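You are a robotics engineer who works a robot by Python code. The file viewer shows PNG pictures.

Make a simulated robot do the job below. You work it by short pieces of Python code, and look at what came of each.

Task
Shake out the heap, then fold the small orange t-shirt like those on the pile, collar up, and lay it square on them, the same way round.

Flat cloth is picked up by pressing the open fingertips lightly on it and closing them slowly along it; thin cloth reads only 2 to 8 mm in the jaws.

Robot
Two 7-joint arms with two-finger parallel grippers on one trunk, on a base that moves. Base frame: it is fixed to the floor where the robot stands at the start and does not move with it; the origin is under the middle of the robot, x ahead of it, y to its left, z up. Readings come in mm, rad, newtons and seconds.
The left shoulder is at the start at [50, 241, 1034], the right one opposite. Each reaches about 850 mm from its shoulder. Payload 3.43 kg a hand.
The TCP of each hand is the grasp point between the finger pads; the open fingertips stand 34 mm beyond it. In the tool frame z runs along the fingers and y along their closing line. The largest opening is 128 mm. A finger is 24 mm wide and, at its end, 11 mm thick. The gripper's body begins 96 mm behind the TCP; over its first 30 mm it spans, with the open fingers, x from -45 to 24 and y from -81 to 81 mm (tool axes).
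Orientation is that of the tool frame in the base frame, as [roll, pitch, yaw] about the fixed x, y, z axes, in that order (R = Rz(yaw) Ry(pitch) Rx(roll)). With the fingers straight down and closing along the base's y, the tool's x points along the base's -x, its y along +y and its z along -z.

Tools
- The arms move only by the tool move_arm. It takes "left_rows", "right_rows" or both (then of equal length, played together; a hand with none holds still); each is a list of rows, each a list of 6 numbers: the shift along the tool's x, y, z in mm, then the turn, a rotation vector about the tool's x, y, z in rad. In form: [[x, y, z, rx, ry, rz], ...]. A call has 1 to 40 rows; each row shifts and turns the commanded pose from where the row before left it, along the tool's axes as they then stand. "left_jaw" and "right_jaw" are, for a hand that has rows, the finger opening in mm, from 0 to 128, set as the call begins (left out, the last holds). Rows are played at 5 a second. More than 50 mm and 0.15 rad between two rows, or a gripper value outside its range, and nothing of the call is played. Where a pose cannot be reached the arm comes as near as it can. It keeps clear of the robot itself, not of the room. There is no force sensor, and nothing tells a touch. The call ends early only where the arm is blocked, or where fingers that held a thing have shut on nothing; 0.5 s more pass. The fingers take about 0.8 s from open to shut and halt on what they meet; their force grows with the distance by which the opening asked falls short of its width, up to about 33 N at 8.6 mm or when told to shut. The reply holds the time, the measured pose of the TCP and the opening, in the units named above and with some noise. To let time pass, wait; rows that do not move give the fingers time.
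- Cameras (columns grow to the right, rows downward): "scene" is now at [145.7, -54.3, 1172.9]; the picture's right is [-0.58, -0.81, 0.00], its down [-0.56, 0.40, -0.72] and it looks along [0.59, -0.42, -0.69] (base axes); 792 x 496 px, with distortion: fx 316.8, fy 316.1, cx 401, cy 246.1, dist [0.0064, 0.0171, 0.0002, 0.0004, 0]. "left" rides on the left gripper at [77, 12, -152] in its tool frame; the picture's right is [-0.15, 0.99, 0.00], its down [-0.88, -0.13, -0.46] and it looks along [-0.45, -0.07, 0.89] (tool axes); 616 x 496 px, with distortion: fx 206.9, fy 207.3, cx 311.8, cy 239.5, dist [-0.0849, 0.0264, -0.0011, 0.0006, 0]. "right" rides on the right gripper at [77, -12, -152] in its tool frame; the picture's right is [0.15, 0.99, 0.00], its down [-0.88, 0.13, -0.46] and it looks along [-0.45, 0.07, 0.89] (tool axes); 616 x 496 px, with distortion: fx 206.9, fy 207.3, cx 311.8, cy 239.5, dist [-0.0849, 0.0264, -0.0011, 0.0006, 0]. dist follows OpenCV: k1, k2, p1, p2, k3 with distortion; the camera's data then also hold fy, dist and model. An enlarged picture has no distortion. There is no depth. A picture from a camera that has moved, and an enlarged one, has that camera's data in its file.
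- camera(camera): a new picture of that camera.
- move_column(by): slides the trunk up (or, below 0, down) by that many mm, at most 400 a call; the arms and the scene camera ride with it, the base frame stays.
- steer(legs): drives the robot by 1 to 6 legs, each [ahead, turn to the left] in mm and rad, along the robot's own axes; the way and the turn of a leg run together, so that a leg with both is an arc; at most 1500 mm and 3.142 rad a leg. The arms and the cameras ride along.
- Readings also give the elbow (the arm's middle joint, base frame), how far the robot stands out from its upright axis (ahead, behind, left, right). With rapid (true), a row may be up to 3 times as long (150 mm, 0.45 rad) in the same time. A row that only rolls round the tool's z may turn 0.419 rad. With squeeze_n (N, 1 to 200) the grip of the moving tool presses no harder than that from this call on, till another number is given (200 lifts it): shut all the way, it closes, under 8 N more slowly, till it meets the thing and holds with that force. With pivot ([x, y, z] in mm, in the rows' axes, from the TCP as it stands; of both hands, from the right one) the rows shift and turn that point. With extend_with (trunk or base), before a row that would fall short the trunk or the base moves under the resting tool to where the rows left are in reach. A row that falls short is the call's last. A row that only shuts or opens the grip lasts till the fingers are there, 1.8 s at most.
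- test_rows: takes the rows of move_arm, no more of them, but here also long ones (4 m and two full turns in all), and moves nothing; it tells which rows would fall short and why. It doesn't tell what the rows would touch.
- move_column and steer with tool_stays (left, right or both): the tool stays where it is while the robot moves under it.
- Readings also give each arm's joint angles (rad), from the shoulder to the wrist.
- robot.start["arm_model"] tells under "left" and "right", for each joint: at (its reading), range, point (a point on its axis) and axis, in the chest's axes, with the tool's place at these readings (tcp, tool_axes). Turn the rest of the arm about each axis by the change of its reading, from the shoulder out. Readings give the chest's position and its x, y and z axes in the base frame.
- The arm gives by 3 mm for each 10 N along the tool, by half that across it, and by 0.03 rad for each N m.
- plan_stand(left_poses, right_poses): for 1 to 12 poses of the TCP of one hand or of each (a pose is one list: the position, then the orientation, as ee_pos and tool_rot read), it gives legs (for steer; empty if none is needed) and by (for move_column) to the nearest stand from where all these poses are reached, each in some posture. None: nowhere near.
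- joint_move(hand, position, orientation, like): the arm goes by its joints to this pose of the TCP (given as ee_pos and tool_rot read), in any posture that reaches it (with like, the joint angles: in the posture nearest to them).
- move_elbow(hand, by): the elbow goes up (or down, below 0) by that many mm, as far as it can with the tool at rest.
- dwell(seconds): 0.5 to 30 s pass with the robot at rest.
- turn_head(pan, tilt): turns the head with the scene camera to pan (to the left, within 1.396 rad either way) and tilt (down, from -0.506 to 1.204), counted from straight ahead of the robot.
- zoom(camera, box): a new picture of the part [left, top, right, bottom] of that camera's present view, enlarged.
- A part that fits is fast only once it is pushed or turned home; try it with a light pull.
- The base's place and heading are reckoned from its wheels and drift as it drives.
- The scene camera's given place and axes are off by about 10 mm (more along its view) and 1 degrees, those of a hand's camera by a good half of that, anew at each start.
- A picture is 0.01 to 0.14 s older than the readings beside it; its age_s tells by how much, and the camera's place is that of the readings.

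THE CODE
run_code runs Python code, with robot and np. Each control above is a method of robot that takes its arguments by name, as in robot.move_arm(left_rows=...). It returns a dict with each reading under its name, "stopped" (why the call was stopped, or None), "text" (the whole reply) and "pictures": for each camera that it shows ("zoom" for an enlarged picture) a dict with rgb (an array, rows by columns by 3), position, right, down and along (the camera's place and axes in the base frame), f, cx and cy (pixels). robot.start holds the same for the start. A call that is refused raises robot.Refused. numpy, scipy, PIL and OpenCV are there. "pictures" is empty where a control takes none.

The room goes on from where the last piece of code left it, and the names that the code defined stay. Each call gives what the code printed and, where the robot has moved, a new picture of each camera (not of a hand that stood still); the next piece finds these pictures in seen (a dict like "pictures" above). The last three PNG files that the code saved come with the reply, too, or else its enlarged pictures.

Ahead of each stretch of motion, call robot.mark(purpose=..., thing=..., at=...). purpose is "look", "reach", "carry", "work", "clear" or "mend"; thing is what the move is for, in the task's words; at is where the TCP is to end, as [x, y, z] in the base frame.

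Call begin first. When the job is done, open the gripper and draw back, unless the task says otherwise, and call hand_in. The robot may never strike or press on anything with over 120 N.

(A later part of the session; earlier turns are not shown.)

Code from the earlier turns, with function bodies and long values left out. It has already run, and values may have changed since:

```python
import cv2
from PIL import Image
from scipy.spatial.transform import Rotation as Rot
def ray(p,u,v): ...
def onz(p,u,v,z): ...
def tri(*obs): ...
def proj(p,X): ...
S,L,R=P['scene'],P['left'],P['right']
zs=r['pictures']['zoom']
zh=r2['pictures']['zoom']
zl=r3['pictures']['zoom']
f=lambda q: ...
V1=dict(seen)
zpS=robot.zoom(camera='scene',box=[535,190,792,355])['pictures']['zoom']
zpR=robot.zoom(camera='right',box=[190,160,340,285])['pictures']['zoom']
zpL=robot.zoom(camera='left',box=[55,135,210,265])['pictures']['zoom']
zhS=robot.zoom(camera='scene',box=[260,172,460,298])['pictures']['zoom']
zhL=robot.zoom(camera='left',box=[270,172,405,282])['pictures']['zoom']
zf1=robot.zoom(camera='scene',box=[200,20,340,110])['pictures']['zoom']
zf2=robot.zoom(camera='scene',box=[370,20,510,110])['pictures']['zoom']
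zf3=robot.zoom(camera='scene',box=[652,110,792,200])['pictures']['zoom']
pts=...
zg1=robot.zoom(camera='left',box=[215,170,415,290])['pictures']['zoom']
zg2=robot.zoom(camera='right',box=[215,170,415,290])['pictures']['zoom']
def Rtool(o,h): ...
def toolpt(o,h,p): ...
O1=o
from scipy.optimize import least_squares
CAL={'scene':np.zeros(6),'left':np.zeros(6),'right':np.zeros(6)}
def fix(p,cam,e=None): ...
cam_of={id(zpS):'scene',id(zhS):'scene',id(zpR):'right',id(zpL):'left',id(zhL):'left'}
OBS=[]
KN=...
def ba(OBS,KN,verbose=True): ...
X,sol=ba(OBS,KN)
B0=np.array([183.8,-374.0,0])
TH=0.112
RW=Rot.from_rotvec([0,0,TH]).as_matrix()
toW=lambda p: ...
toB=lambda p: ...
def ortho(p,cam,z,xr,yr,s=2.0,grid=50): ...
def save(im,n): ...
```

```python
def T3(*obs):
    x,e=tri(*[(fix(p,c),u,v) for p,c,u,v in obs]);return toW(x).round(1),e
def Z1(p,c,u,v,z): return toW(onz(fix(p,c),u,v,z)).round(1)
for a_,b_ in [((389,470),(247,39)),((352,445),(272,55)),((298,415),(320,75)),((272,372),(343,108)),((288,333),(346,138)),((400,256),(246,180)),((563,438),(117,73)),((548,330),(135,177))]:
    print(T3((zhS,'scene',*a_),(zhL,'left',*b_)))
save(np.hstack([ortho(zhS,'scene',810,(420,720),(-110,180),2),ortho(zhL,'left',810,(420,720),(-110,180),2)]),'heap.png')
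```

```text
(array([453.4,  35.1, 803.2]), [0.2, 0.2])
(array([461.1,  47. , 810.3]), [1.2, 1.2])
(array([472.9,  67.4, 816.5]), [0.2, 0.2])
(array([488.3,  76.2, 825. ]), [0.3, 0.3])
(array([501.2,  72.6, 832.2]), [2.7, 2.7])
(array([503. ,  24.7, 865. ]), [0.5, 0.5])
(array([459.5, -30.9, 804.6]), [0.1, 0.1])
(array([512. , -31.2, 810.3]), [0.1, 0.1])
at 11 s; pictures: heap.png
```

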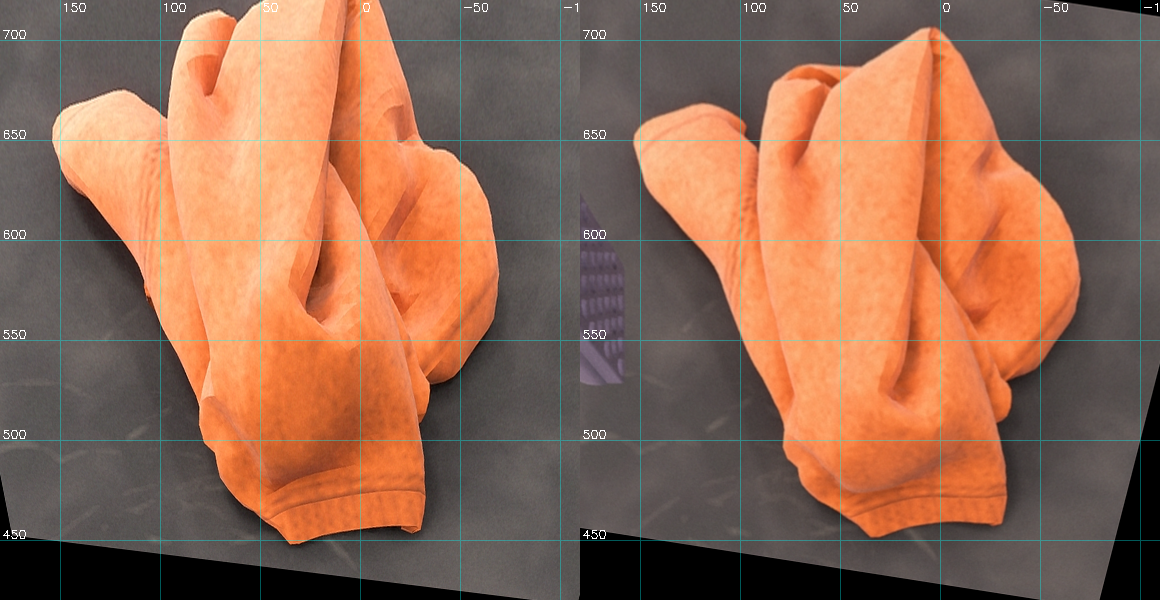

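```python
from scipy.spatial.transform import Slerp
from scipy.interpolate import PchipInterpolator, CubicSpline
D=np.deg2rad
R0=np.diag([-1.,1,-1])
def ori(psi,pitch=0,roll=0):
    return Rot.from_euler('z',D(psi)).as_matrix()@Rot.from_euler('y',-D(pitch)).as_matrix()@Rot.from_euler('x',D(roll)).as_matrix()@R0
def lean(psi,fwd=0,left=0):
    # yaw psi, then lean the fingers toward +x (fwd) and +y (left) of the work frame, degrees
    return Rot.from_rotvec([D(left),-D(fwd),0]).as_matrix()@ori(psi)
LAST=O1
def cur(h,o=None):
    o=o or LAST
    return toW(o[h+'_ee_pos']),RW.T@Rtool(o,h)
def spline(h,wps,start=None):
    p0,R0_=start or cur(h)
    ps=[p0]+[np.array(w[0],float) for w in wps];Rs=[R0_]+[w[1] for w in wps]
    d=[max(np.linalg.norm(ps[i+1]-ps[i])/50,Rot.from_matrix(Rs[i].T@Rs[i+1]).magnitude()/.15,1e-3) for i in range(len(wps))]
    t=np.r_[0,np.cumsum(d)];
    pf=PchipInterpolator(t/t[-1],np.array(ps));sl=Slerp(t/t[-1],Rot.from_matrix(Rs))
    return (lambda s:(pf(s),sl(np.clip(s,0,1)).as_matrix())),t[-1]
def ease(n,a=.2):
    v=np.minimum(1,np.minimum((np.arange(n)+.7)/(a*n),(n-np.arange(n)-.3)/(a*n)));return np.cumsum(v)/v.sum()
def to_rows(poses,start):
    p,R=start;rows=[]
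    for q,Q in poses:
        rows.append([float(x) for x in np.r_[R.T@(q-p),Rot.from_matrix(R.T@Q).as_rotvec()]]);p,R=q,Q
    return rows
def okrows(rows,sp=1.):
    a=np.array(rows);return np.linalg.norm(a[:,:3],axis=1).max()<=49.5*sp and np.linalg.norm(a[:,3:],axis=1).max()<=.149*max(sp,1)
def plan(left=None,right=None,sp=1.,nmin=1,start=None):
    start=start or {}
    st={h:start.get(h) or cur(h) for h in('left','right')}
    F={h:spline(h,w,st[h]) for h,w in(('left',left),('right',right)) if w}
    n=max(nmin,int(max(f[1] for f in F.values())))
    while True:
        rows={h+'_rows':to_rows([F[h][0](s) for s in ease(n)],st[h]) for h in F}
        if all(okrows(r_,sp) for r_ in rows.values()): return rows
        n+=1
def show(o):
    s=''
    for h in('left','right'):
        p,R=cur(h,o);s+=f"{h}: p{p.round(1)} z{R[:,2].round(2)} y{R[:,1].round(2)} gap {o[h+'_finger_gap']} q{np.round(o[h+'_joint angles'],2)} elb{toW(o[h+'_elbow']).round()}\n"
    print(s+f"t {o['time_s']} stopped {o['stopped']} chest {toW(o['chest position']).round()}",[l for l in o['text'].split('\n') if not any(l.startswith(k) for k in('time_s','left_','right_','trunk tr','robot x','stands','chest','head pan'))])
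def run(rows,**kw):
    global LAST
    n=len(next(iter(rows.values())))
    for i in range(0,n,40):
        LAST=robot.move_arm(**{k:v[i:i+40] for k,v in rows.items()},**kw)
        if LAST['stopped']: break
    show(LAST);return LAST
def test(rows):
    n=len(next(iter(rows.values())));print(n,'rows:',robot.test_rows(**{k:v[:40] for k,v in rows.items()})['text'])
def mark(purpose,thing,p): robot.mark(purpose=purpose,thing=thing,at=[float(x) for x in toB(p).round()])
G1=np.array([483.,62,839])
rows=plan(left=[([440,200,1090],ori(-45,20)),([450,300,1020],ori(-90,50))],right=[([420,-130,1040],ori(-70)),([483,62,930],ori(-135))])
test(rows)
```

```text
20 rows: right hand would fall short: row 10, 11, 12, 13, 14, 15, 16, 17, 18, 20 (row 10: joint 2 at its end (1 is at the shoulder); short by 12.0 mm and 0.052 rad; the last pose is in reach with the trunk moved by 100.0 mm; with extend_with the robot looks for a place from which the rows are in reach)
at 11 s; pictures: scene
```

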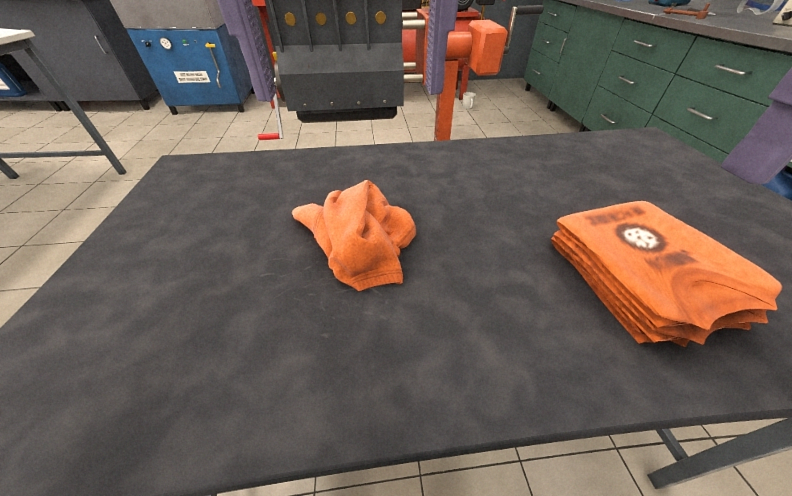

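```python
AM=robot.start['arm_model']
def fk(h,q,full=False):
    m=AM[h];Rm=np.eye(3);t=np.zeros(3);P_=[];A_=[]
    for i in range(7):
        a=np.array(m['axis'][i]);p=np.array(m['point'][i]);a=a/np.linalg.norm(a)
        P_.append(Rm@p+t);A_.append(Rm@a)
        Ri=Rot.from_rotvec(a*(q[i]-m['at'][i])).as_matrix()
        t=Rm@(p-Ri@p)+t;Rm=Rm@Ri
    pos=Rm@np.array(m['tcp'])+t;Rt=Rm@np.array(m['tool_axes']).T
    return (pos,Rt,np.array(P_),np.array(A_)) if full else (pos,Rt)
LIM=np.array(AM['left']['range'])
def ik(h,p,R,q0,cz=1034,it=60,center=0.15):
    q=np.array(q0,float);p=np.array(p,float)-[0,0,cz];mid=LIM.mean(1);hw=(LIM[:,1]-LIM[:,0])/2
    for k in range(it):
        pos,Rt,P_,A_=fk(h,q,True)
        e=np.r_[(p-pos)/300,Rot.from_matrix(R@Rt.T).as_rotvec()]
        J=np.vstack([np.cross(A_,pos-P_).T/300,A_.T])
        Ji=J.T@np.linalg.inv(J@J.T+1e-3*np.eye(6))
        u=(q-mid)/hw;g=-center*u**5*3 if k<it-12 else 0*u
        dq=Ji@e+(np.eye(7)-np.linalg.pinv(J)@J)@g
        dq*=min(1,.4/np.abs(dq).max()) if np.abs(dq).max()>0 else 1
        q=np.clip(q+dq,LIM[:,0],LIM[:,1])
    pos,Rt,P_,_=fk(h,q,True)
    return q,np.linalg.norm(p-pos)+300*Rot.from_matrix(R@Rt.T).magnitude(),np.min(np.minimum(q-LIM[:,0],LIM[:,1]-q)),P_[3]+[0,0,cz]
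rng=np.random.default_rng(0)
def iks(h,p,R,cz=1034,n=24):
    out=[]
    for i in range(n):
        q,e,m,el=ik(h,p,R,rng.uniform(LIM[:,0],LIM[:,1]),cz,80)
        if e<2 and not any(np.abs(q-o_[0]).max()<.5 for o_ in out): out.append((q,m,el))
    for q,m,el in sorted(out,key=lambda a:-a[1]): print('  ',q.round(2),'margin',round(m,2),'elbow',el.round())
for nm,h,p,R,cz in [('grasp','right',G1,ori(-135),1034),('grasp45','right',G1,ori(45),1034),('hang','right',[430,-110,1290],ori(90),1200),('laid','right',[690,-110,840],lean(90,20),1034),('hangL','left',[430,110,1290],ori(-90),1200),('side','left',[450,60,1100],ori(-90,80),1200),('laidL','left',[690,110,840],lean(-90,20),1034)]:
    print(nm);iks(h,p,R,cz)
```

```text
grasp
   [ 1.77 -0.04 -1.73  1.17 -1.32  1.5   0.4 ] margin 0.36 elbow [ 353. -209. 1092.]
   [ 1.68 -0.03 -1.59  1.17  1.68 -1.59 -2.72] margin 0.28 elbow [ 357. -211. 1067.]
grasp45
   [ 1.7  -0.03 -1.63  1.17  1.72 -1.57  0.42] margin 0.37 elbow [ 357. -211. 1074.]
   [ 1.72 -0.03 -1.66  1.17 -1.39  1.54 -2.73] margin 0.27 elbow [ 356. -210. 1080.]
hang
   [ 2.5   0.32 -1.94  1.25 -0.74  1.83  2.44] margin 0.18 elbow [ 236. -321. 1436.]
   [ 2.34  0.36 -1.67  1.25  2.22 -1.95 -0.58] margin 0.06 elbow [ 266. -331. 1405.]
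laid
   [ 1.64  0.17 -1.62  0.82 -1.71  1.31  2.24] margin 0.58 elbow [ 358. -275. 1054.]
   [ 1.54  0.17 -1.36  0.82  1.2  -1.42 -0.92] margin 0.57 elbow [ 359. -273. 1028.]
hangL
   [ 2.34  0.36 -1.67  1.25  2.22 -1.95 -0.58] margin 0.06 elbow [ 266.  331. 1405.]
side
   [ 0.58  0.54 -0.3   1.81  1.91 -1.3  -0.88] margin 0.7 elbow [214. 394. 985.]
   [ 1.19  0.99 -1.27  1.81 -0.47  0.81  1.78] margin 0.7 elbow [ 224.  491. 1137.]
   [-0.99  2.4   0.56  1.81  0.68  0.88  0.88] margin 0.16 elbow [ 256.  443. 1315.]
   [ 2.    0.87 -2.34  1.81 -2.72 -0.79 -2.07] margin 0.14 elbow [ 247.  469. 1275.]
   [-0.95  2.45  0.48  1.81 -2.37 -0.93 -2.33] margin 0.11 elbow [ 260.  431. 1328.]
laidL
   [ 1.64  0.17 -1.62  0.82 -1.71  1.31  2.24] margin 0.58 elbow [ 358.  275. 1054.]
   [ 1.56  0.17 -1.41  0.82  1.24 -1.4  -0.92] margin 0.57 elbow [ 359.  274. 1033.]
at 11 s; pictures: none, as the robot has not moved
```

```python
def eul(R): return [float(x) for x in Rot.from_matrix(RW@R).as_euler('xyz')]
rows=plan(left=[([450,170,1090],ori(-45,15)),([460,290,1030],ori(-90,40))])
test(rows)
mark('reach','heap: left hand beside it, ready for the second shoulder',[460,290,1030])
run(rows,left_jaw=70)
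mark('reach','shoulder of the t-shirt in the heap',[483,62,960])
try:
    LAST=robot.joint_move(hand='right',position=[float(x) for x in toB([483,62,960])],orientation=eul(ori(-135)),like=[1.9,0,-1.7,1.15,1.9,-1.65,-2.7]);show(LAST)
except robot.Refused as e: print('refused',e)
```

```text
14 rows: every row is in reach
left: p[ 459.6  289.9 1029.9] z[ 0.   -0.64 -0.77] y[ 1. -0.  0.] gap 70.4 q[ 2.11  1.12 -1.76  1.42  2.42 -1.63 -1.12] elb[ 185.  512. 1110.]
right: p[ 312.7 -308.8 1092.4] z[ 0.  0. -1.] y[0. 1. 0.] gap 128.0 q[ 0.02  2.34  0.53  1.84 -0.67  1.76 -2.57] elb[  61. -456. 1257.]
t 13.8 stopped None chest [-1.000e+00  1.000e+00  1.034e+03] ["left joints allow a turn about the tool's z of: [1.92, -4.363]"]
refused it found no way there; nothing moved
at 14 s; pictures: scene, left
```

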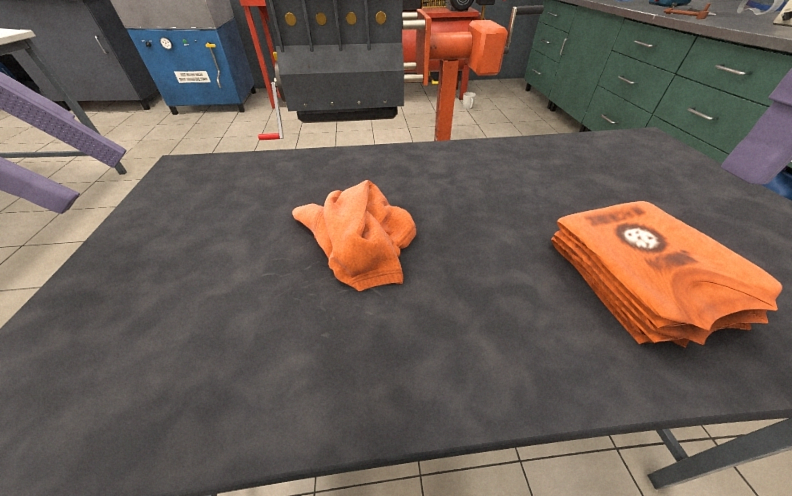

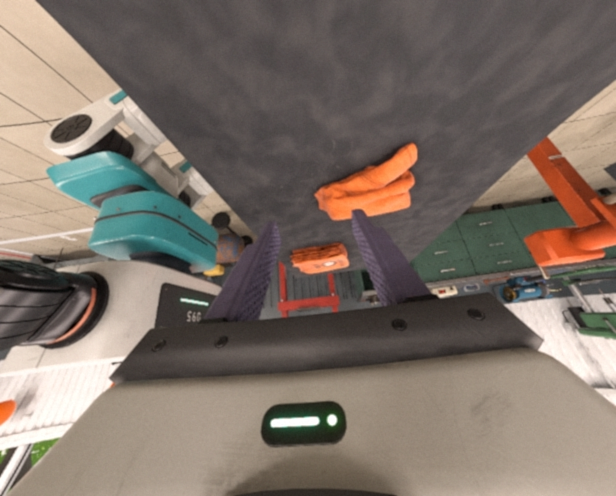

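```python
zsL=robot.zoom(camera='left',box=[300,130,430,235])['pictures']['zoom']
qs=np.array(LAST['right_joint angles'])
def dev(h,qa,qb):
    ps=np.array([fk(h,qa+(qb-qa)*s)[0] for s in np.linspace(0,1,30)]);a,b=ps[0],ps[-1];u=(b-a)/np.linalg.norm(b-a)
    t=np.clip((ps-a)@u,0,np.linalg.norm(b-a));return round(np.linalg.norm(ps-a-np.outer(t,u),axis=1).max()),round(min(a[2],b[2])-ps[:,2].min()),round(ps[:,2].min()+1034)
for p,psi in [([483,62,960],-135),([483,62,960],45),([470,-50,1000],-100),([450,-200,1000],-90)]:
  for q0 in ([1.9,0,-1.7,1.15,1.9,-1.65,-2.7],[1.9,0,-1.8,1.15,-1.2,1.6,.4],[1.9,0,-1.8,1.15,-1.2,1.6,-2.7]):
    q,e,m,el=ik('right',p,ori(psi),q0);print(p,psi,q.round(2),round(e),round(m,2),dev('right',qs,q))
```

```text
[483, 62, 960] -135 [ 1.9  -0.08 -1.52  1.01  1.84 -1.76 -2.8 ] 0 0.21 (432, 2, 958)
[483, 62, 960] -135 [ 2.02 -0.09 -1.74  1.01 -1.08  1.64  0.3 ] 0 0.31 (165, 5, 955)
[483, 62, 960] -135 [ 2.02 -0.09 -1.74  1.01 -1.08  1.64  0.3 ] 0 0.31 (165, 5, 955)
[483, 62, 960] 45 [ 1.94 -0.08 -1.6   1.01  1.92 -1.72  0.33] 0 0.29 (428, 2, 958)
[483, 62, 960] 45 [ 2.42 -0.35 -2.55  1.01 -0.16  1.36  3.  ] 14 0.0 (104, 21, 939)
[483, 62, 960] 45 [ 1.95 -0.08 -1.6   1.01 -1.22  1.71 -2.81] 0 0.19 (176, 14, 946)
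[470, -50, 1000] -100 [ 1.77  0.22 -1.18  1.33  1.67 -2.01 -3.  ] 113 0.0 (404, 3, 997)
[470, -50, 1000] -100 [ 2.16  0.25 -1.78  1.34 -1.01  1.66 -0.35] 0 0.35 (127, 13, 987)
[470, -50, 1000] -100 [ 2.16  0.25 -1.78  1.34 -1.01  1.66 -0.35] 0 0.35 (127, 13, 987)
[450, -200, 1000] -90 [ 1.72  0.63 -1.11  1.59  1.76 -2.01 -3.  ] 230 0.0 (377, 2, 1001)
[450, -200, 1000] -90 [ 2.21  0.69 -1.81  1.62 -1.08  1.73 -0.66] 0 0.28 (122, 23, 977)
[450, -200, 1000] -90 [ 2.21  0.69 -1.81  1.62 -1.08  1.73 -0.66] 0 0.28 (122, 23, 977)
at 14 s; pictures: 030_zoom.png
```

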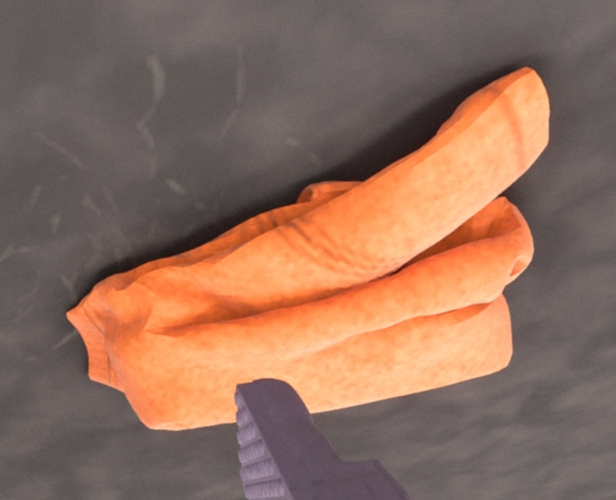

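```python
print(T3((zsL,'left',66,314),(zhS,'scene',389,470),(zhL,'left',247,39)))
print(T3((zsL,'left',89,378),(zhS,'scene',563,438)))
print('curl',T3((zsL,'left',312,185),(zhS,'scene',217,262)))
print('seam',T3((zsL,'left',290,232),(zh,'scene',290,315)))
print('seam',T3((zsL,'left',330,268),(zh,'scene',275,260),(zhL,'left',405,280)))
print('tip',T3((zsL,'left',530,68),(zhS,'scene',128,158),(zhL,'left',500,358)))
a=robot.zoom(camera='left',box=[308,165,378,222])['pictures']['zoom'];zsL2=a
im=a['rgb'].copy()
for p in [(453.4,35.1,803.2),(461.1,47,810.3),(472.9,67.4,816.5),(488.3,76.2,825),(501.2,72.6,832.2),(503,24.7,865)]:
    u,v=proj(fix(a,'left'),toB(p))[0];cv2.circle(im,(int(u),int(v)),4,(0,0,255),1)
im=cv2.resize(im,None,fx=1.6,fy=1.6,interpolation=cv2.INTER_CUBIC)
save(im,'a.png')
```

```text
(array([452.6,  35.3, 803.4]), [1.2, 0.4, 0.8])
(array([458.5, -30.4, 804. ]), [1.3, 1.3])
curl (array([570.3, 106.9, 808.2]), [2.2, 2.2])
seam (array([552.9, 114.9, 834.4]), [0.9, 0.9])
seam (array([572.9, 101.2, 845.8]), [3.5, 5.6, 4.3])
tip (array([648.7, 153.9, 809.6]), [3.2, 2.2, 1.0])
at 14 s; pictures: a.png
```

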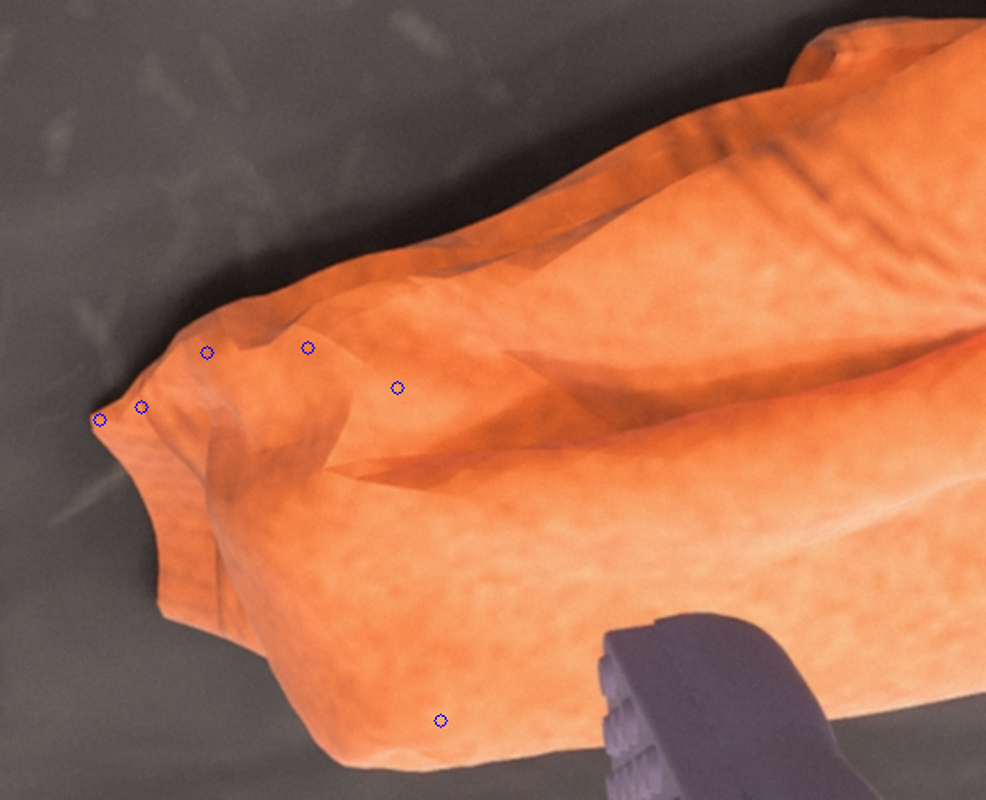

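```python
def curve_match(pa,ca,uv,pb,cb,poly):
    poly=np.array(poly,float);dense=np.vstack([np.linspace(poly[i],poly[i+1],25) for i in range(len(poly)-1)])
    best=min((T3((pa,ca,*uv),(pb,cb,*w)) for w in dense),key=lambda r:r[1][0]);return best
sil=[(320,75),(343,108),(346,138),(365,180),(385,212),(410,245),(422,268),(450,290),(488,322)]
silS=[(272,345),(245,305),(222,265),(213,245),(190,218),(160,195)]
for uv in [(300,322),(400,275),(470,268),(540,252),(640,200),(740,152)]:
    uv=np.array(uv)/1.6
    print(curve_match(zsL2,'left',uv,zhL,'left',sil),curve_match(zsL2,'left',uv,zhS,'scene',silS))
ridge=[(346,135),(340,170),(362,225),(380,275),(388,330)]
for uv in [(420,492),(600,445),(800,385)]:
    print('ridge',curve_match(zsL2,'left',np.array(uv)/1.6,zhL,'left',ridge))
```

```text
(array([487.8,  75.4, 819.2]), [0.0, 0.0]) (array([492. ,  78.6, 827.5]), [6.4, 6.4])
(array([504.1,  77.2, 814.8]), [0.0, 0.0]) (array([505.6,  79.2, 818.6]), [2.6, 2.6])
(array([514.5,  79.9, 817.5]), [0.1, 0.1]) (array([514.5,  80.9, 818.3]), [0.0, 0.0])
(array([524.8,  83.3, 819. ]), [0.2, 0.2]) (array([524.4,  87. , 822.1]), [0.1, 0.1])
(array([540. ,  89.9, 817.6]), [0.0, 0.0]) (array([539.3,  93.2, 820.1]), [0.1, 0.1])
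(array([554.1,  97.2, 817.4]), [0.2, 0.2]) (array([553.8,  99.3, 819.4]), [0.1, 0.1])
ridge (array([501.9,  71.3, 850.6]), [0.1, 0.1])
ridge (array([529.6,  74.7, 849.5]), [0.1, 0.1])
ridge (array([558.5,  82.1, 849.1]), [0.2, 0.2])
at 14 s; pictures: none, as the robot has not moved
```

```python
Rg=ori(-152,-14)
e_in=np.array([.47,-.88,0]);edge=np.array([549.,95,0])
tip=edge+e_in*3+[0,0,808]
G1=tip-34*Rg[:,2]
pre=G1-120*Rg[:,2]-e_in*22
print(G1,pre,Rg[:,2])
q,e,m,el=ik('right',pre,Rg,[2.02,-0.09,-1.74,1.01,-1.08,1.64,0.3]);print(q.round(2),e,m,dev('right',qs,q))
print(ik('right',G1,Rg,q))
mark('reach','shoulder of the t-shirt in the heap',pre)
try:
    LAST=robot.joint_move(hand='right',position=[float(x) for x in toB(pre)],orientation=eul(Rg),like=[float(x) for x in q]);show(LAST)
except robot.Refused as e: print('refused',e)
```

```text
[543.14745192  88.49843469 840.99005469] [507.17492927  94.22938064 957.42554185] [ 0.21360436  0.11357545 -0.97029573]
[ 1.99 -0.05 -1.66  1.16 -1.31  1.46  0.72] 6.530572962013024e-13 0.34927935745595085 (178, 4, 953)
(array([ 1.71355763, -0.0492557 , -1.66826805,  1.12395359, -1.55255876,
        1.34922501,  0.69444391]), np.float64(4.287821041565439e-13), np.float64(0.3521742951333729), array([ 355.8053527 , -205.94869211, 1076.05982606]))
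left: p[ 459.7  289.7 1029.8] z[ 0.   -0.64 -0.77] y[1. 0. 0.] gap 70.4 q[ 2.12  1.11 -1.77  1.42  2.42 -1.63 -1.12] elb[ 185.  512. 1110.]
right: p[507.2  94.5 957.8] z[ 0.21  0.12 -0.97] y[ 0.47 -0.88 -0.  ] gap 128.0 q[ 1.97 -0.05 -1.64  1.14 -1.32  1.47  0.71] elb[ 332. -204. 1153.]
t 18.7 stopped None chest [-1.000e+00  1.000e+00  1.033e+03] []
at 19 s; pictures: scene, right
```

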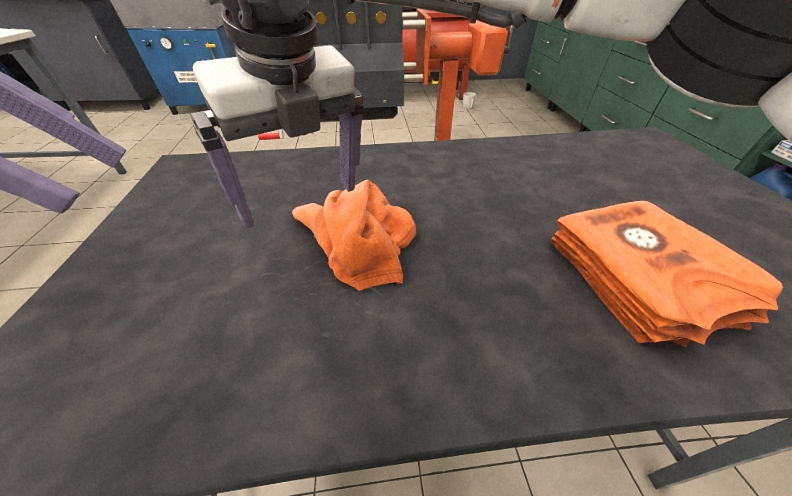

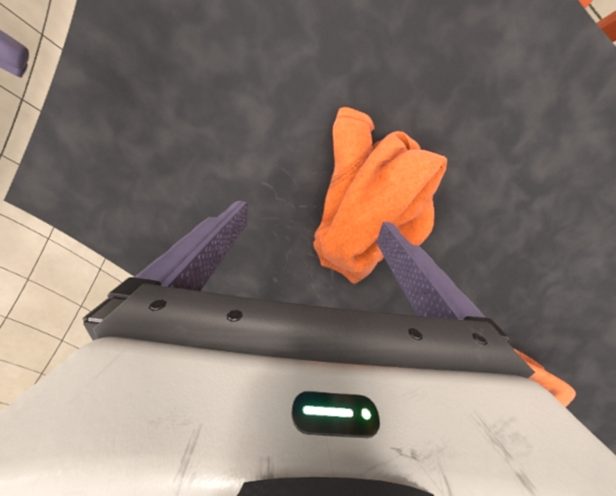

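```python
def overlay(p,c,pts,name=None,sc=1.5):
    im=cv2.resize(p['rgb'],None,fx=sc,fy=sc,interpolation=cv2.INTER_CUBIC)
    for i,w in enumerate(pts):
        u,v=(proj(fix(p,c),toB(w))[0]+.5)*sc-.5;cv2.circle(im,(int(round(u)),int(round(v))),3,(0,0,255),-1)
    if name: save(im,name)
    return im
z=robot.zoom(camera='right',box=[265,100,465,290])['pictures']['zoom']
tips=[G1+Rg@np.array([a,b,22]) for a in(-12,12) for b in(-18,18)]
overlay(z,'right',tips+[(453,35,803),(554,98,818)],'a.png',1.8);
```

```text
at 19 s; pictures: a.png
```

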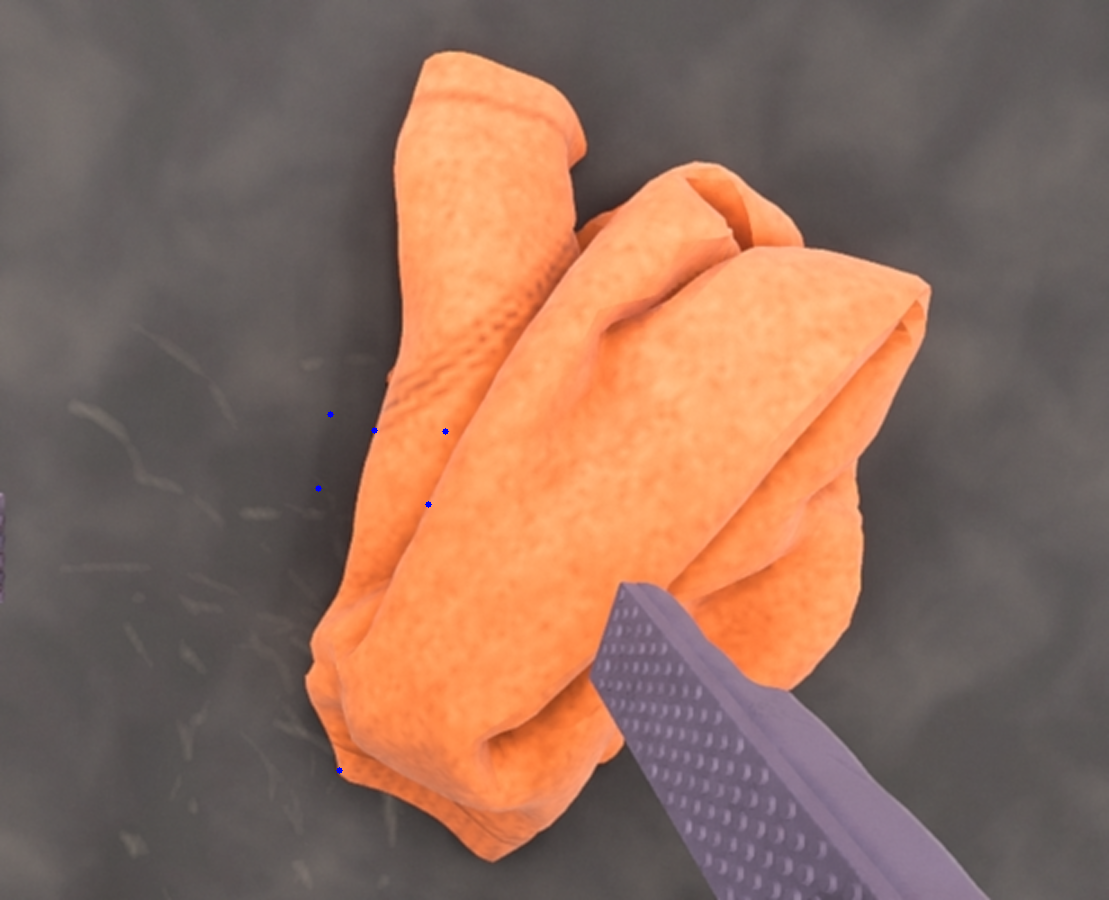

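```python
G1=G1+[3,2,0]
mark('reach','shoulder of the t-shirt in the heap',G1)
rows=plan(right=[(G1-62*Rg[:,2]-e_in*20,Rg),(G1-25*Rg[:,2]-e_in*1,Rg),(G1,Rg)],nmin=9)
run(rows,right_jaw=36)
z=robot.zoom(camera='left',box=[300,130,430,235])
```

```text
left: p[ 458.9  289.6 1030.1] z[ 0.   -0.64 -0.77] y[ 1. -0.  0.] gap 70.4 q[ 2.12  1.11 -1.77  1.42  2.42 -1.62 -1.12] elb[ 185.  512. 1110.]
right: p[546.   90.1 845.8] z[ 0.22  0.11 -0.97] y[ 0.47 -0.88  0.01] gap 36.0 q[ 1.78 -0.08 -1.76  1.09 -1.45  1.3   0.67] elb[ 350. -197. 1093.]
t 20.9 stopped None chest [-1.000e+00  1.000e+00  1.033e+03] ["right joints allow a turn about the tool's z of: [2.269, -3.665]"]
at 21 s; pictures: scene, right, 036_zoom.png
```

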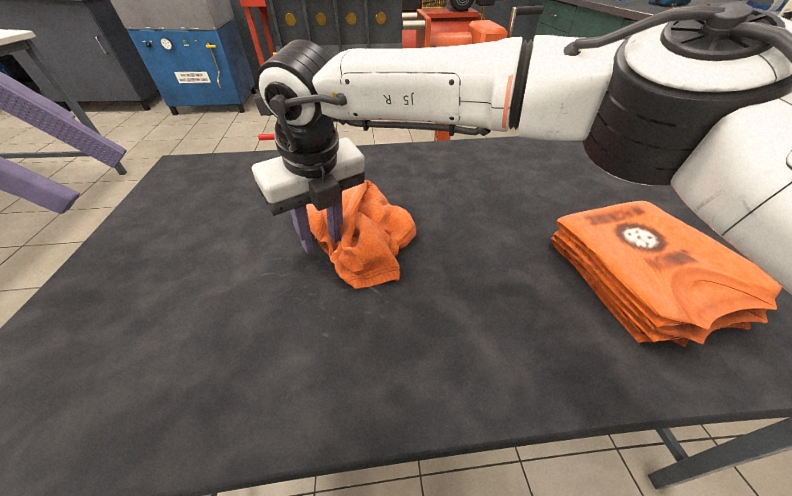

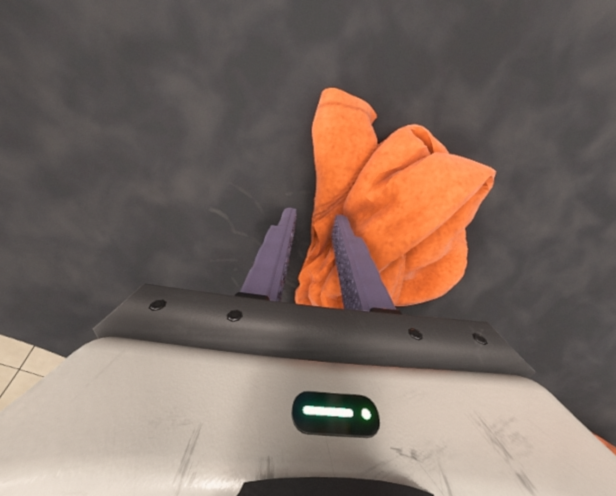

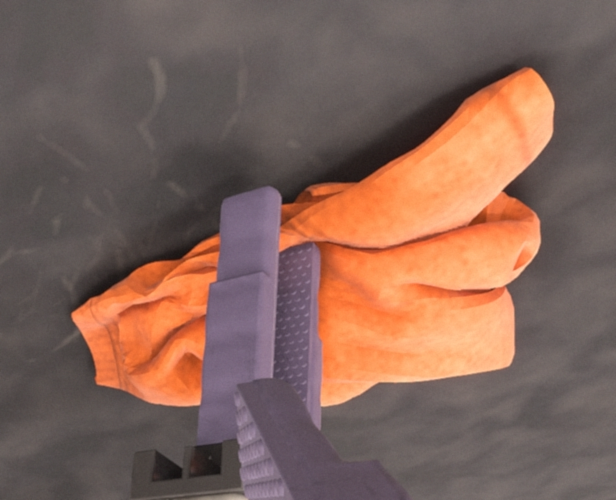

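```python
z=robot.zoom(camera='right',box=[255,170,395,300])
z=robot.zoom(camera='scene',box=[270,195,420,295])
```

```text
at 21 s; pictures: 038_zoom.png, 039_zoom.png
```

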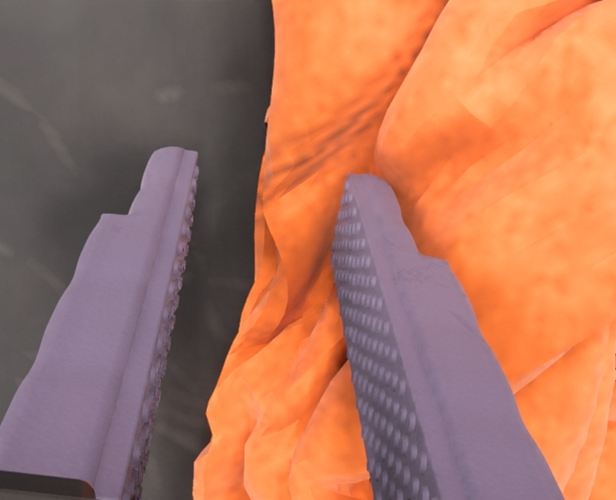

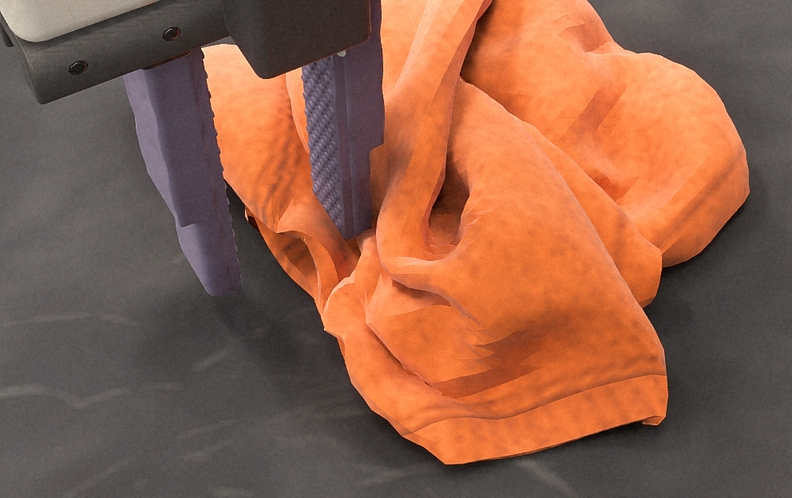

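```python
CMD={'left':(np.array([460.,290,1030]),ori(-90,40)),'right':(G1.copy(),Rg.copy())}
def advance(pose,rows):
    p,R=pose
    for r_ in rows: p=p+R@np.array(r_[:3]);R=R@Rot.from_rotvec(r_[3:]).as_matrix()
    return p,R
def run(rows,quiet=False,**kw):
    global LAST
    n=len(next(iter(rows.values())))
    for i in range(0,n,40):
        part={k:v[i:i+40] for k,v in rows.items()}
        LAST=robot.move_arm(**part,**kw)
        for k,v in part.items(): CMD[k[:-5]]=advance(CMD[k[:-5]],v)
        if LAST['stopped']:
            for k in part: CMD[k[:-5]]=cur(k[:-5])
            break
    if not quiet or LAST['stopped']:
        show(LAST);print('off',{h:(cur(h)[0]-CMD[h][0]).round(1) for h in CMD})
    return LAST
def P_(left=None,right=None,**k): return plan(left,right,start=CMD,**k)
ZR=[0.]*6
mark('reach','shoulder of the t-shirt in the heap',G1)
run({'right_rows':[[0,0,-.6,0,0,0]]*4+[ZR]*4},right_jaw=0,squeeze_n=30)
z=robot.zoom(camera='scene',box=[270,195,420,295])
z=robot.zoom(camera='right',box=[255,170,395,300])
```

```text
left: p[ 459.7  289.7 1029.8] z[ 0.   -0.64 -0.77] y[1. 0. 0.] gap 70.4 q[ 2.12  1.11 -1.77  1.42  2.42 -1.63 -1.12] elb[ 185.  512. 1110.]
right: p[546.7  90.2 843.8] z[ 0.22  0.11 -0.97] y[ 0.47 -0.88  0.01] gap 2.2 q[ 1.78 -0.07 -1.76  1.09 -1.45  1.3   0.67] elb[ 350. -198. 1092.]
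t 23.5 stopped None chest [-1.000e+00  1.000e+00  1.033e+03] ["right joints allow a turn about the tool's z of: [2.269, -3.665]"]
off {'left': array([-0.3, -0.3, -0.2]), 'right': array([ 1.1, -0.1,  0.5])}
at 24 s; pictures: scene, right, 041_zoom.png, 042_zoom.png
```

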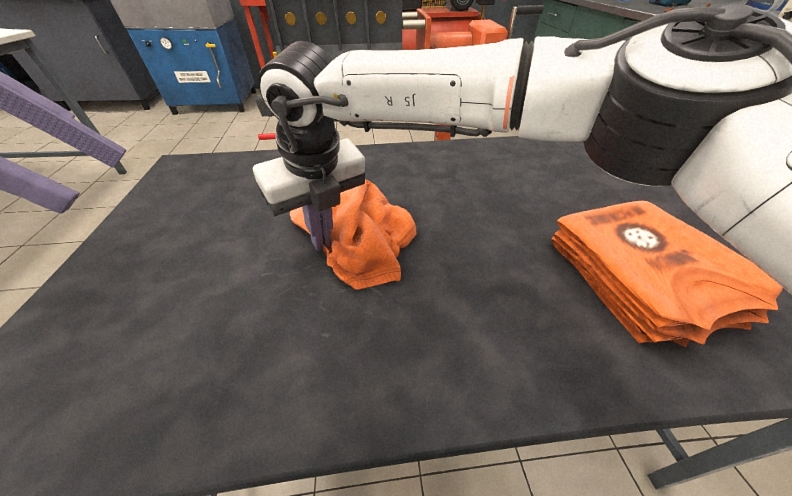

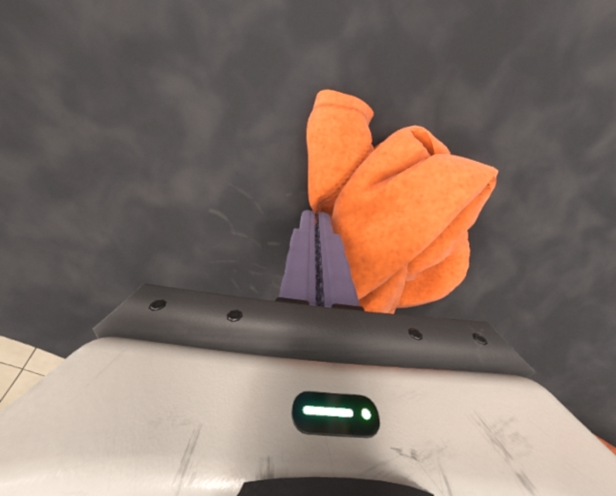

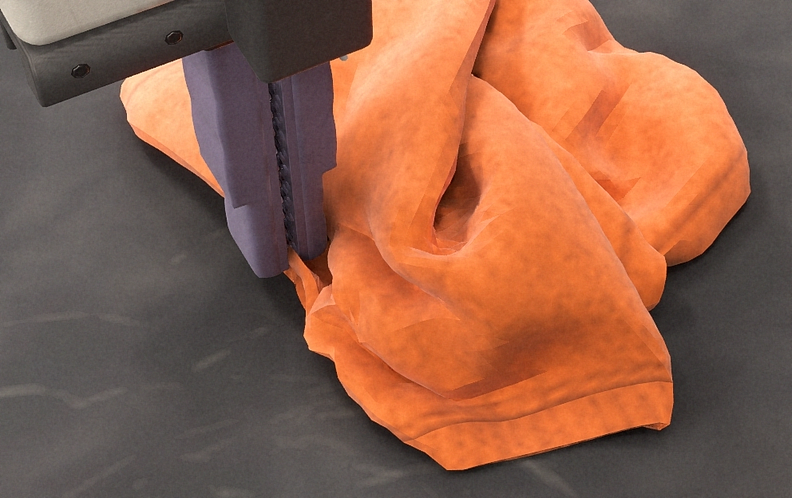

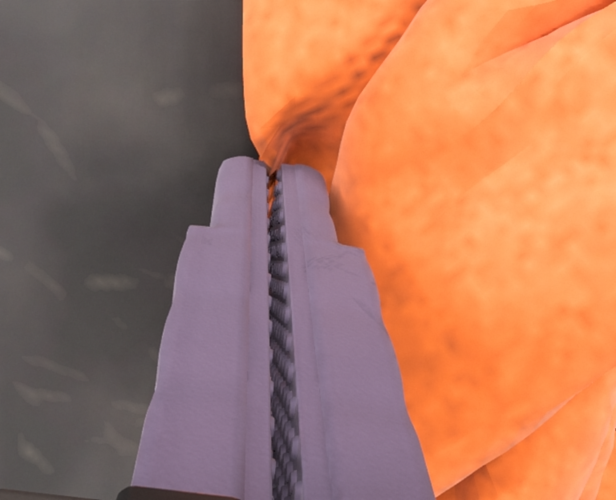

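```python
rows=P_(right=[([545,85,930],ori(-160,-12)),([525,20,1050],ori(-215,-2)),([490,-70,1150],ori(-270,15))],sp=.85)
test(rows)
mark('work','lift the t-shirt out of the heap by one shoulder',[490,-70,1330])
run(rows,squeeze_n=200)
```

```text
19 rows: every row is in reach
left: p[ 459.8  289.7 1029.6] z[ 0.   -0.64 -0.77] y[1. 0. 0.] gap 70.4 q[ 2.12  1.12 -1.77  1.42  2.42 -1.62 -1.12] elb[ 185.  512. 1111.]
right: p[ 488.7  -69.5 1149.4] z[ 0.    0.26 -0.97] y[-1.  0. -0.] gap 2.2 q[ 2.26  0.24 -1.62  0.88 -0.9   1.88  2.4 ] elb[ 286. -294. 1227.]
t 27.8 stopped None chest [-1.000e+00  1.000e+00  1.034e+03] ["right joints allow a turn about the tool's z of: [0.698, -5.411]"]
off {'left': array([-0.2, -0.3, -0.4]), 'right': array([-1.3,  0.5, -0.6])}
at 28 s; pictures: scene, right
```

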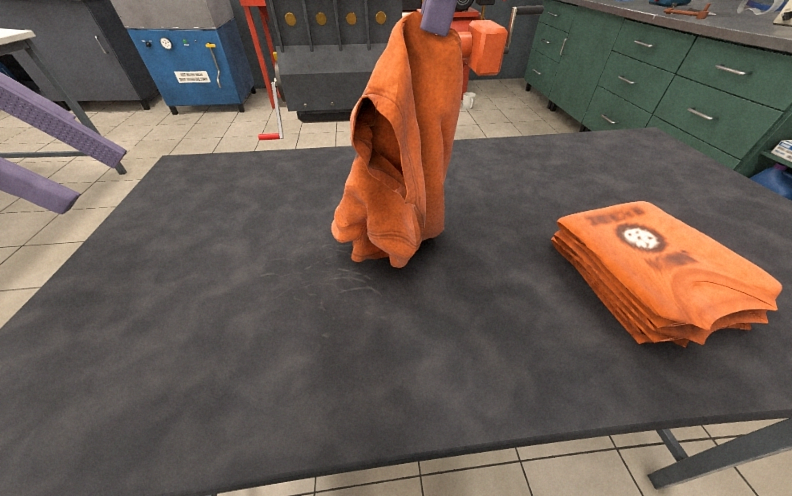

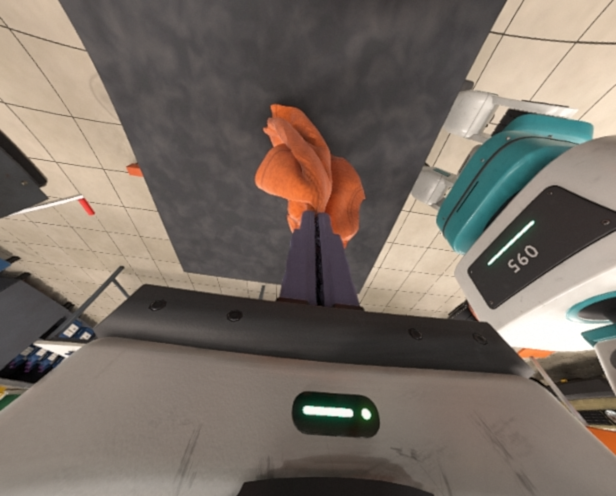

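```python
def column(by,**k):
    global LAST
    z0=LAST['chest position'][2]
    LAST=robot.move_column(by=by,**k)
    dz=LAST['chest position'][2]-z0
    ts=k.get('tool_stays')
    for h in CMD:
        if ts not in(h,'both'): CMD[h]=(CMD[h][0]+[0,0,dz],CMD[h][1])
    show(LAST);print('off',{h:(cur(h)[0]-CMD[h][0]).round(1) for h in CMD})
column(190)
def Z(c,box): return robot.zoom(camera=c,box=box)['pictures']['zoom']
def C(c): return robot.camera(camera=c)['pictures'][c]
```

```text
left: p[ 460.1  290.  1218.6] z[ 0.   -0.64 -0.77] y[1. 0. 0.] gap 70.4 q[ 2.12  1.11 -1.77  1.42  2.42 -1.62 -1.12] elb[ 185.  512. 1300.]
right: p[ 488.7  -69.6 1339.1] z[ 0.    0.25 -0.97] y[-1.  0. -0.] gap 2.2 q[ 2.26  0.24 -1.62  0.88 -0.9   1.88  2.4 ] elb[ 286. -294. 1416.]
t 31.6 stopped None chest [-1.000e+00  1.000e+00  1.223e+03] []
off {'left': array([ 0.1, -0. , -0.6]), 'right': array([-1.3,  0.4, -0.1])}
at 32 s; pictures: scene, right, left
```

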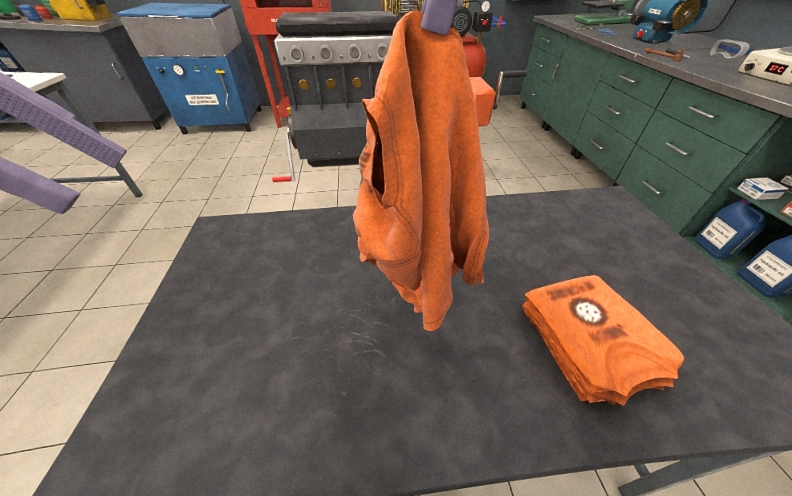

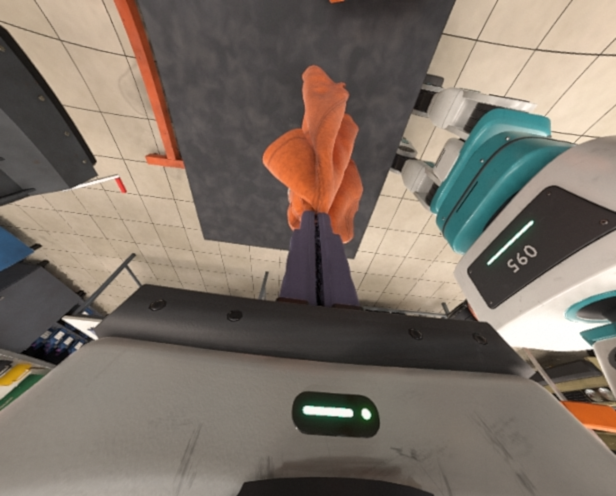

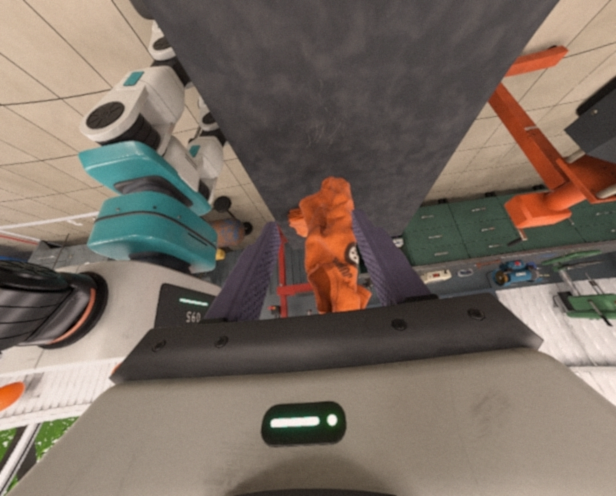

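```python
aS=Z('scene',[300,80,500,340]);aS2=Z('scene',[320,160,470,310])
aL=Z('left',[255,170,405,320])
save(np.ascontiguousarray(aL['rgb'][::-1,::-1]),'a.png');save(aS['rgb'],'b.png');save(aS2['rgb'],'c.png')
print(aL['rgb'].shape,aS['rgb'].shape)
```

```text
(500, 616, 3) (498, 792, 3)
at 33 s; pictures: a.png, b.png, c.png
```

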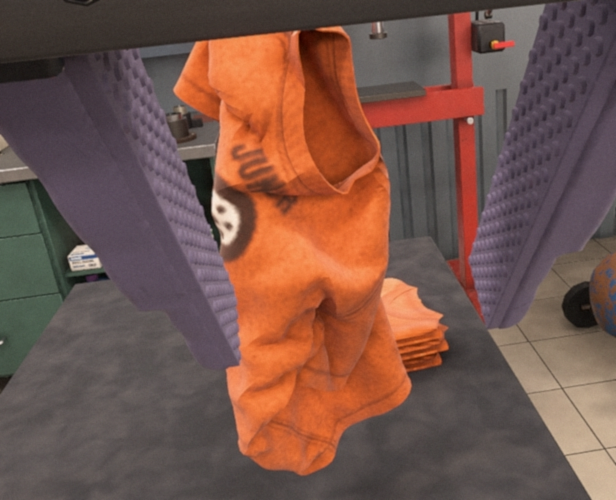

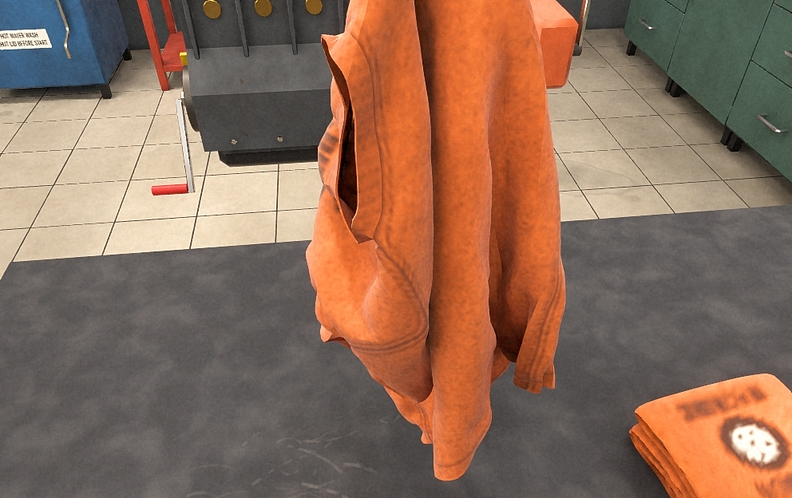

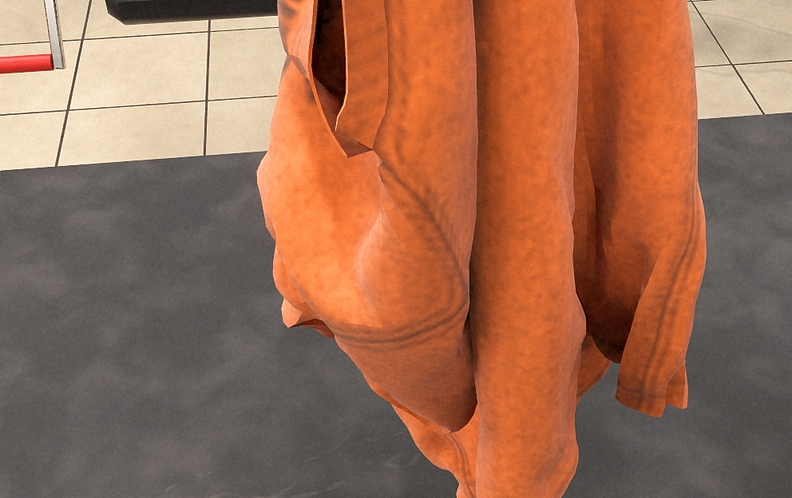

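```python
aL2=Z('left',[290,190,370,280]);save(cv2.resize(np.ascontiguousarray(aL2['rgb'][::-1,::-1]),None,fx=1.6,fy=1.6,interpolation=cv2.INTER_CUBIC),'a.png')
un=lambda u,v:(615-u,499-v)
print('collar top',T3((aS,'scene',323,36),(aL,'left',*un(318,29))))
print('collar low',T3((aS2,'scene',348,156),(aL,'left',*un(380,155))),T3((aS2,'scene',348,156),(aL,'left',*un(345,193))))
print('hem corner',T3((aS,'scene',448,480),(aL,'left',*un(408,392))))
silL=[un(*p) for p in[(380,155),(389,180),(389,230),(387,265),(378,295),(362,340),(350,375)]]
for uv in[(378,160),(410,200),(440,240),(465,290),(470,350),(470,415)]:
    print(uv,curve_match(aS2,'scene',uv,aL,'left',silL))
aR=Z('right',[250,110,400,260])
save(aR['rgb'],'b.png')
```

```text
collar top (array([ 450. ,    6.8, 1260.1]), [3.0, 3.0])
collar low (array([ 415.7,   -3.3, 1171.1]), [1.4, 1.4]) (array([ 443.2,   -4. , 1148.9]), [0.3, 0.3])
hem corner (array([404.4, -60.9, 942. ]), [1.4, 1.4])
(378, 160) (array([ 415. ,  -12.1, 1167.8]), [0.0, 0.0])
(410, 200) (array([ 411. ,  -21.4, 1154.4]), [0.1, 0.1])
(440, 240) (array([ 409. ,  -30.8, 1138.3]), [0.0, 0.0])
(465, 290) (array([ 409.6,  -39.8, 1114.2]), [0.0, 0.0])
(470, 350) (array([ 413.2,  -43.2, 1080. ]), [0.0, 0.0])
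(470, 415) (array([ 436.9,  -49.2, 1013.3]), [0.0, 0.0])
at 33 s; pictures: a.png, b.png
```

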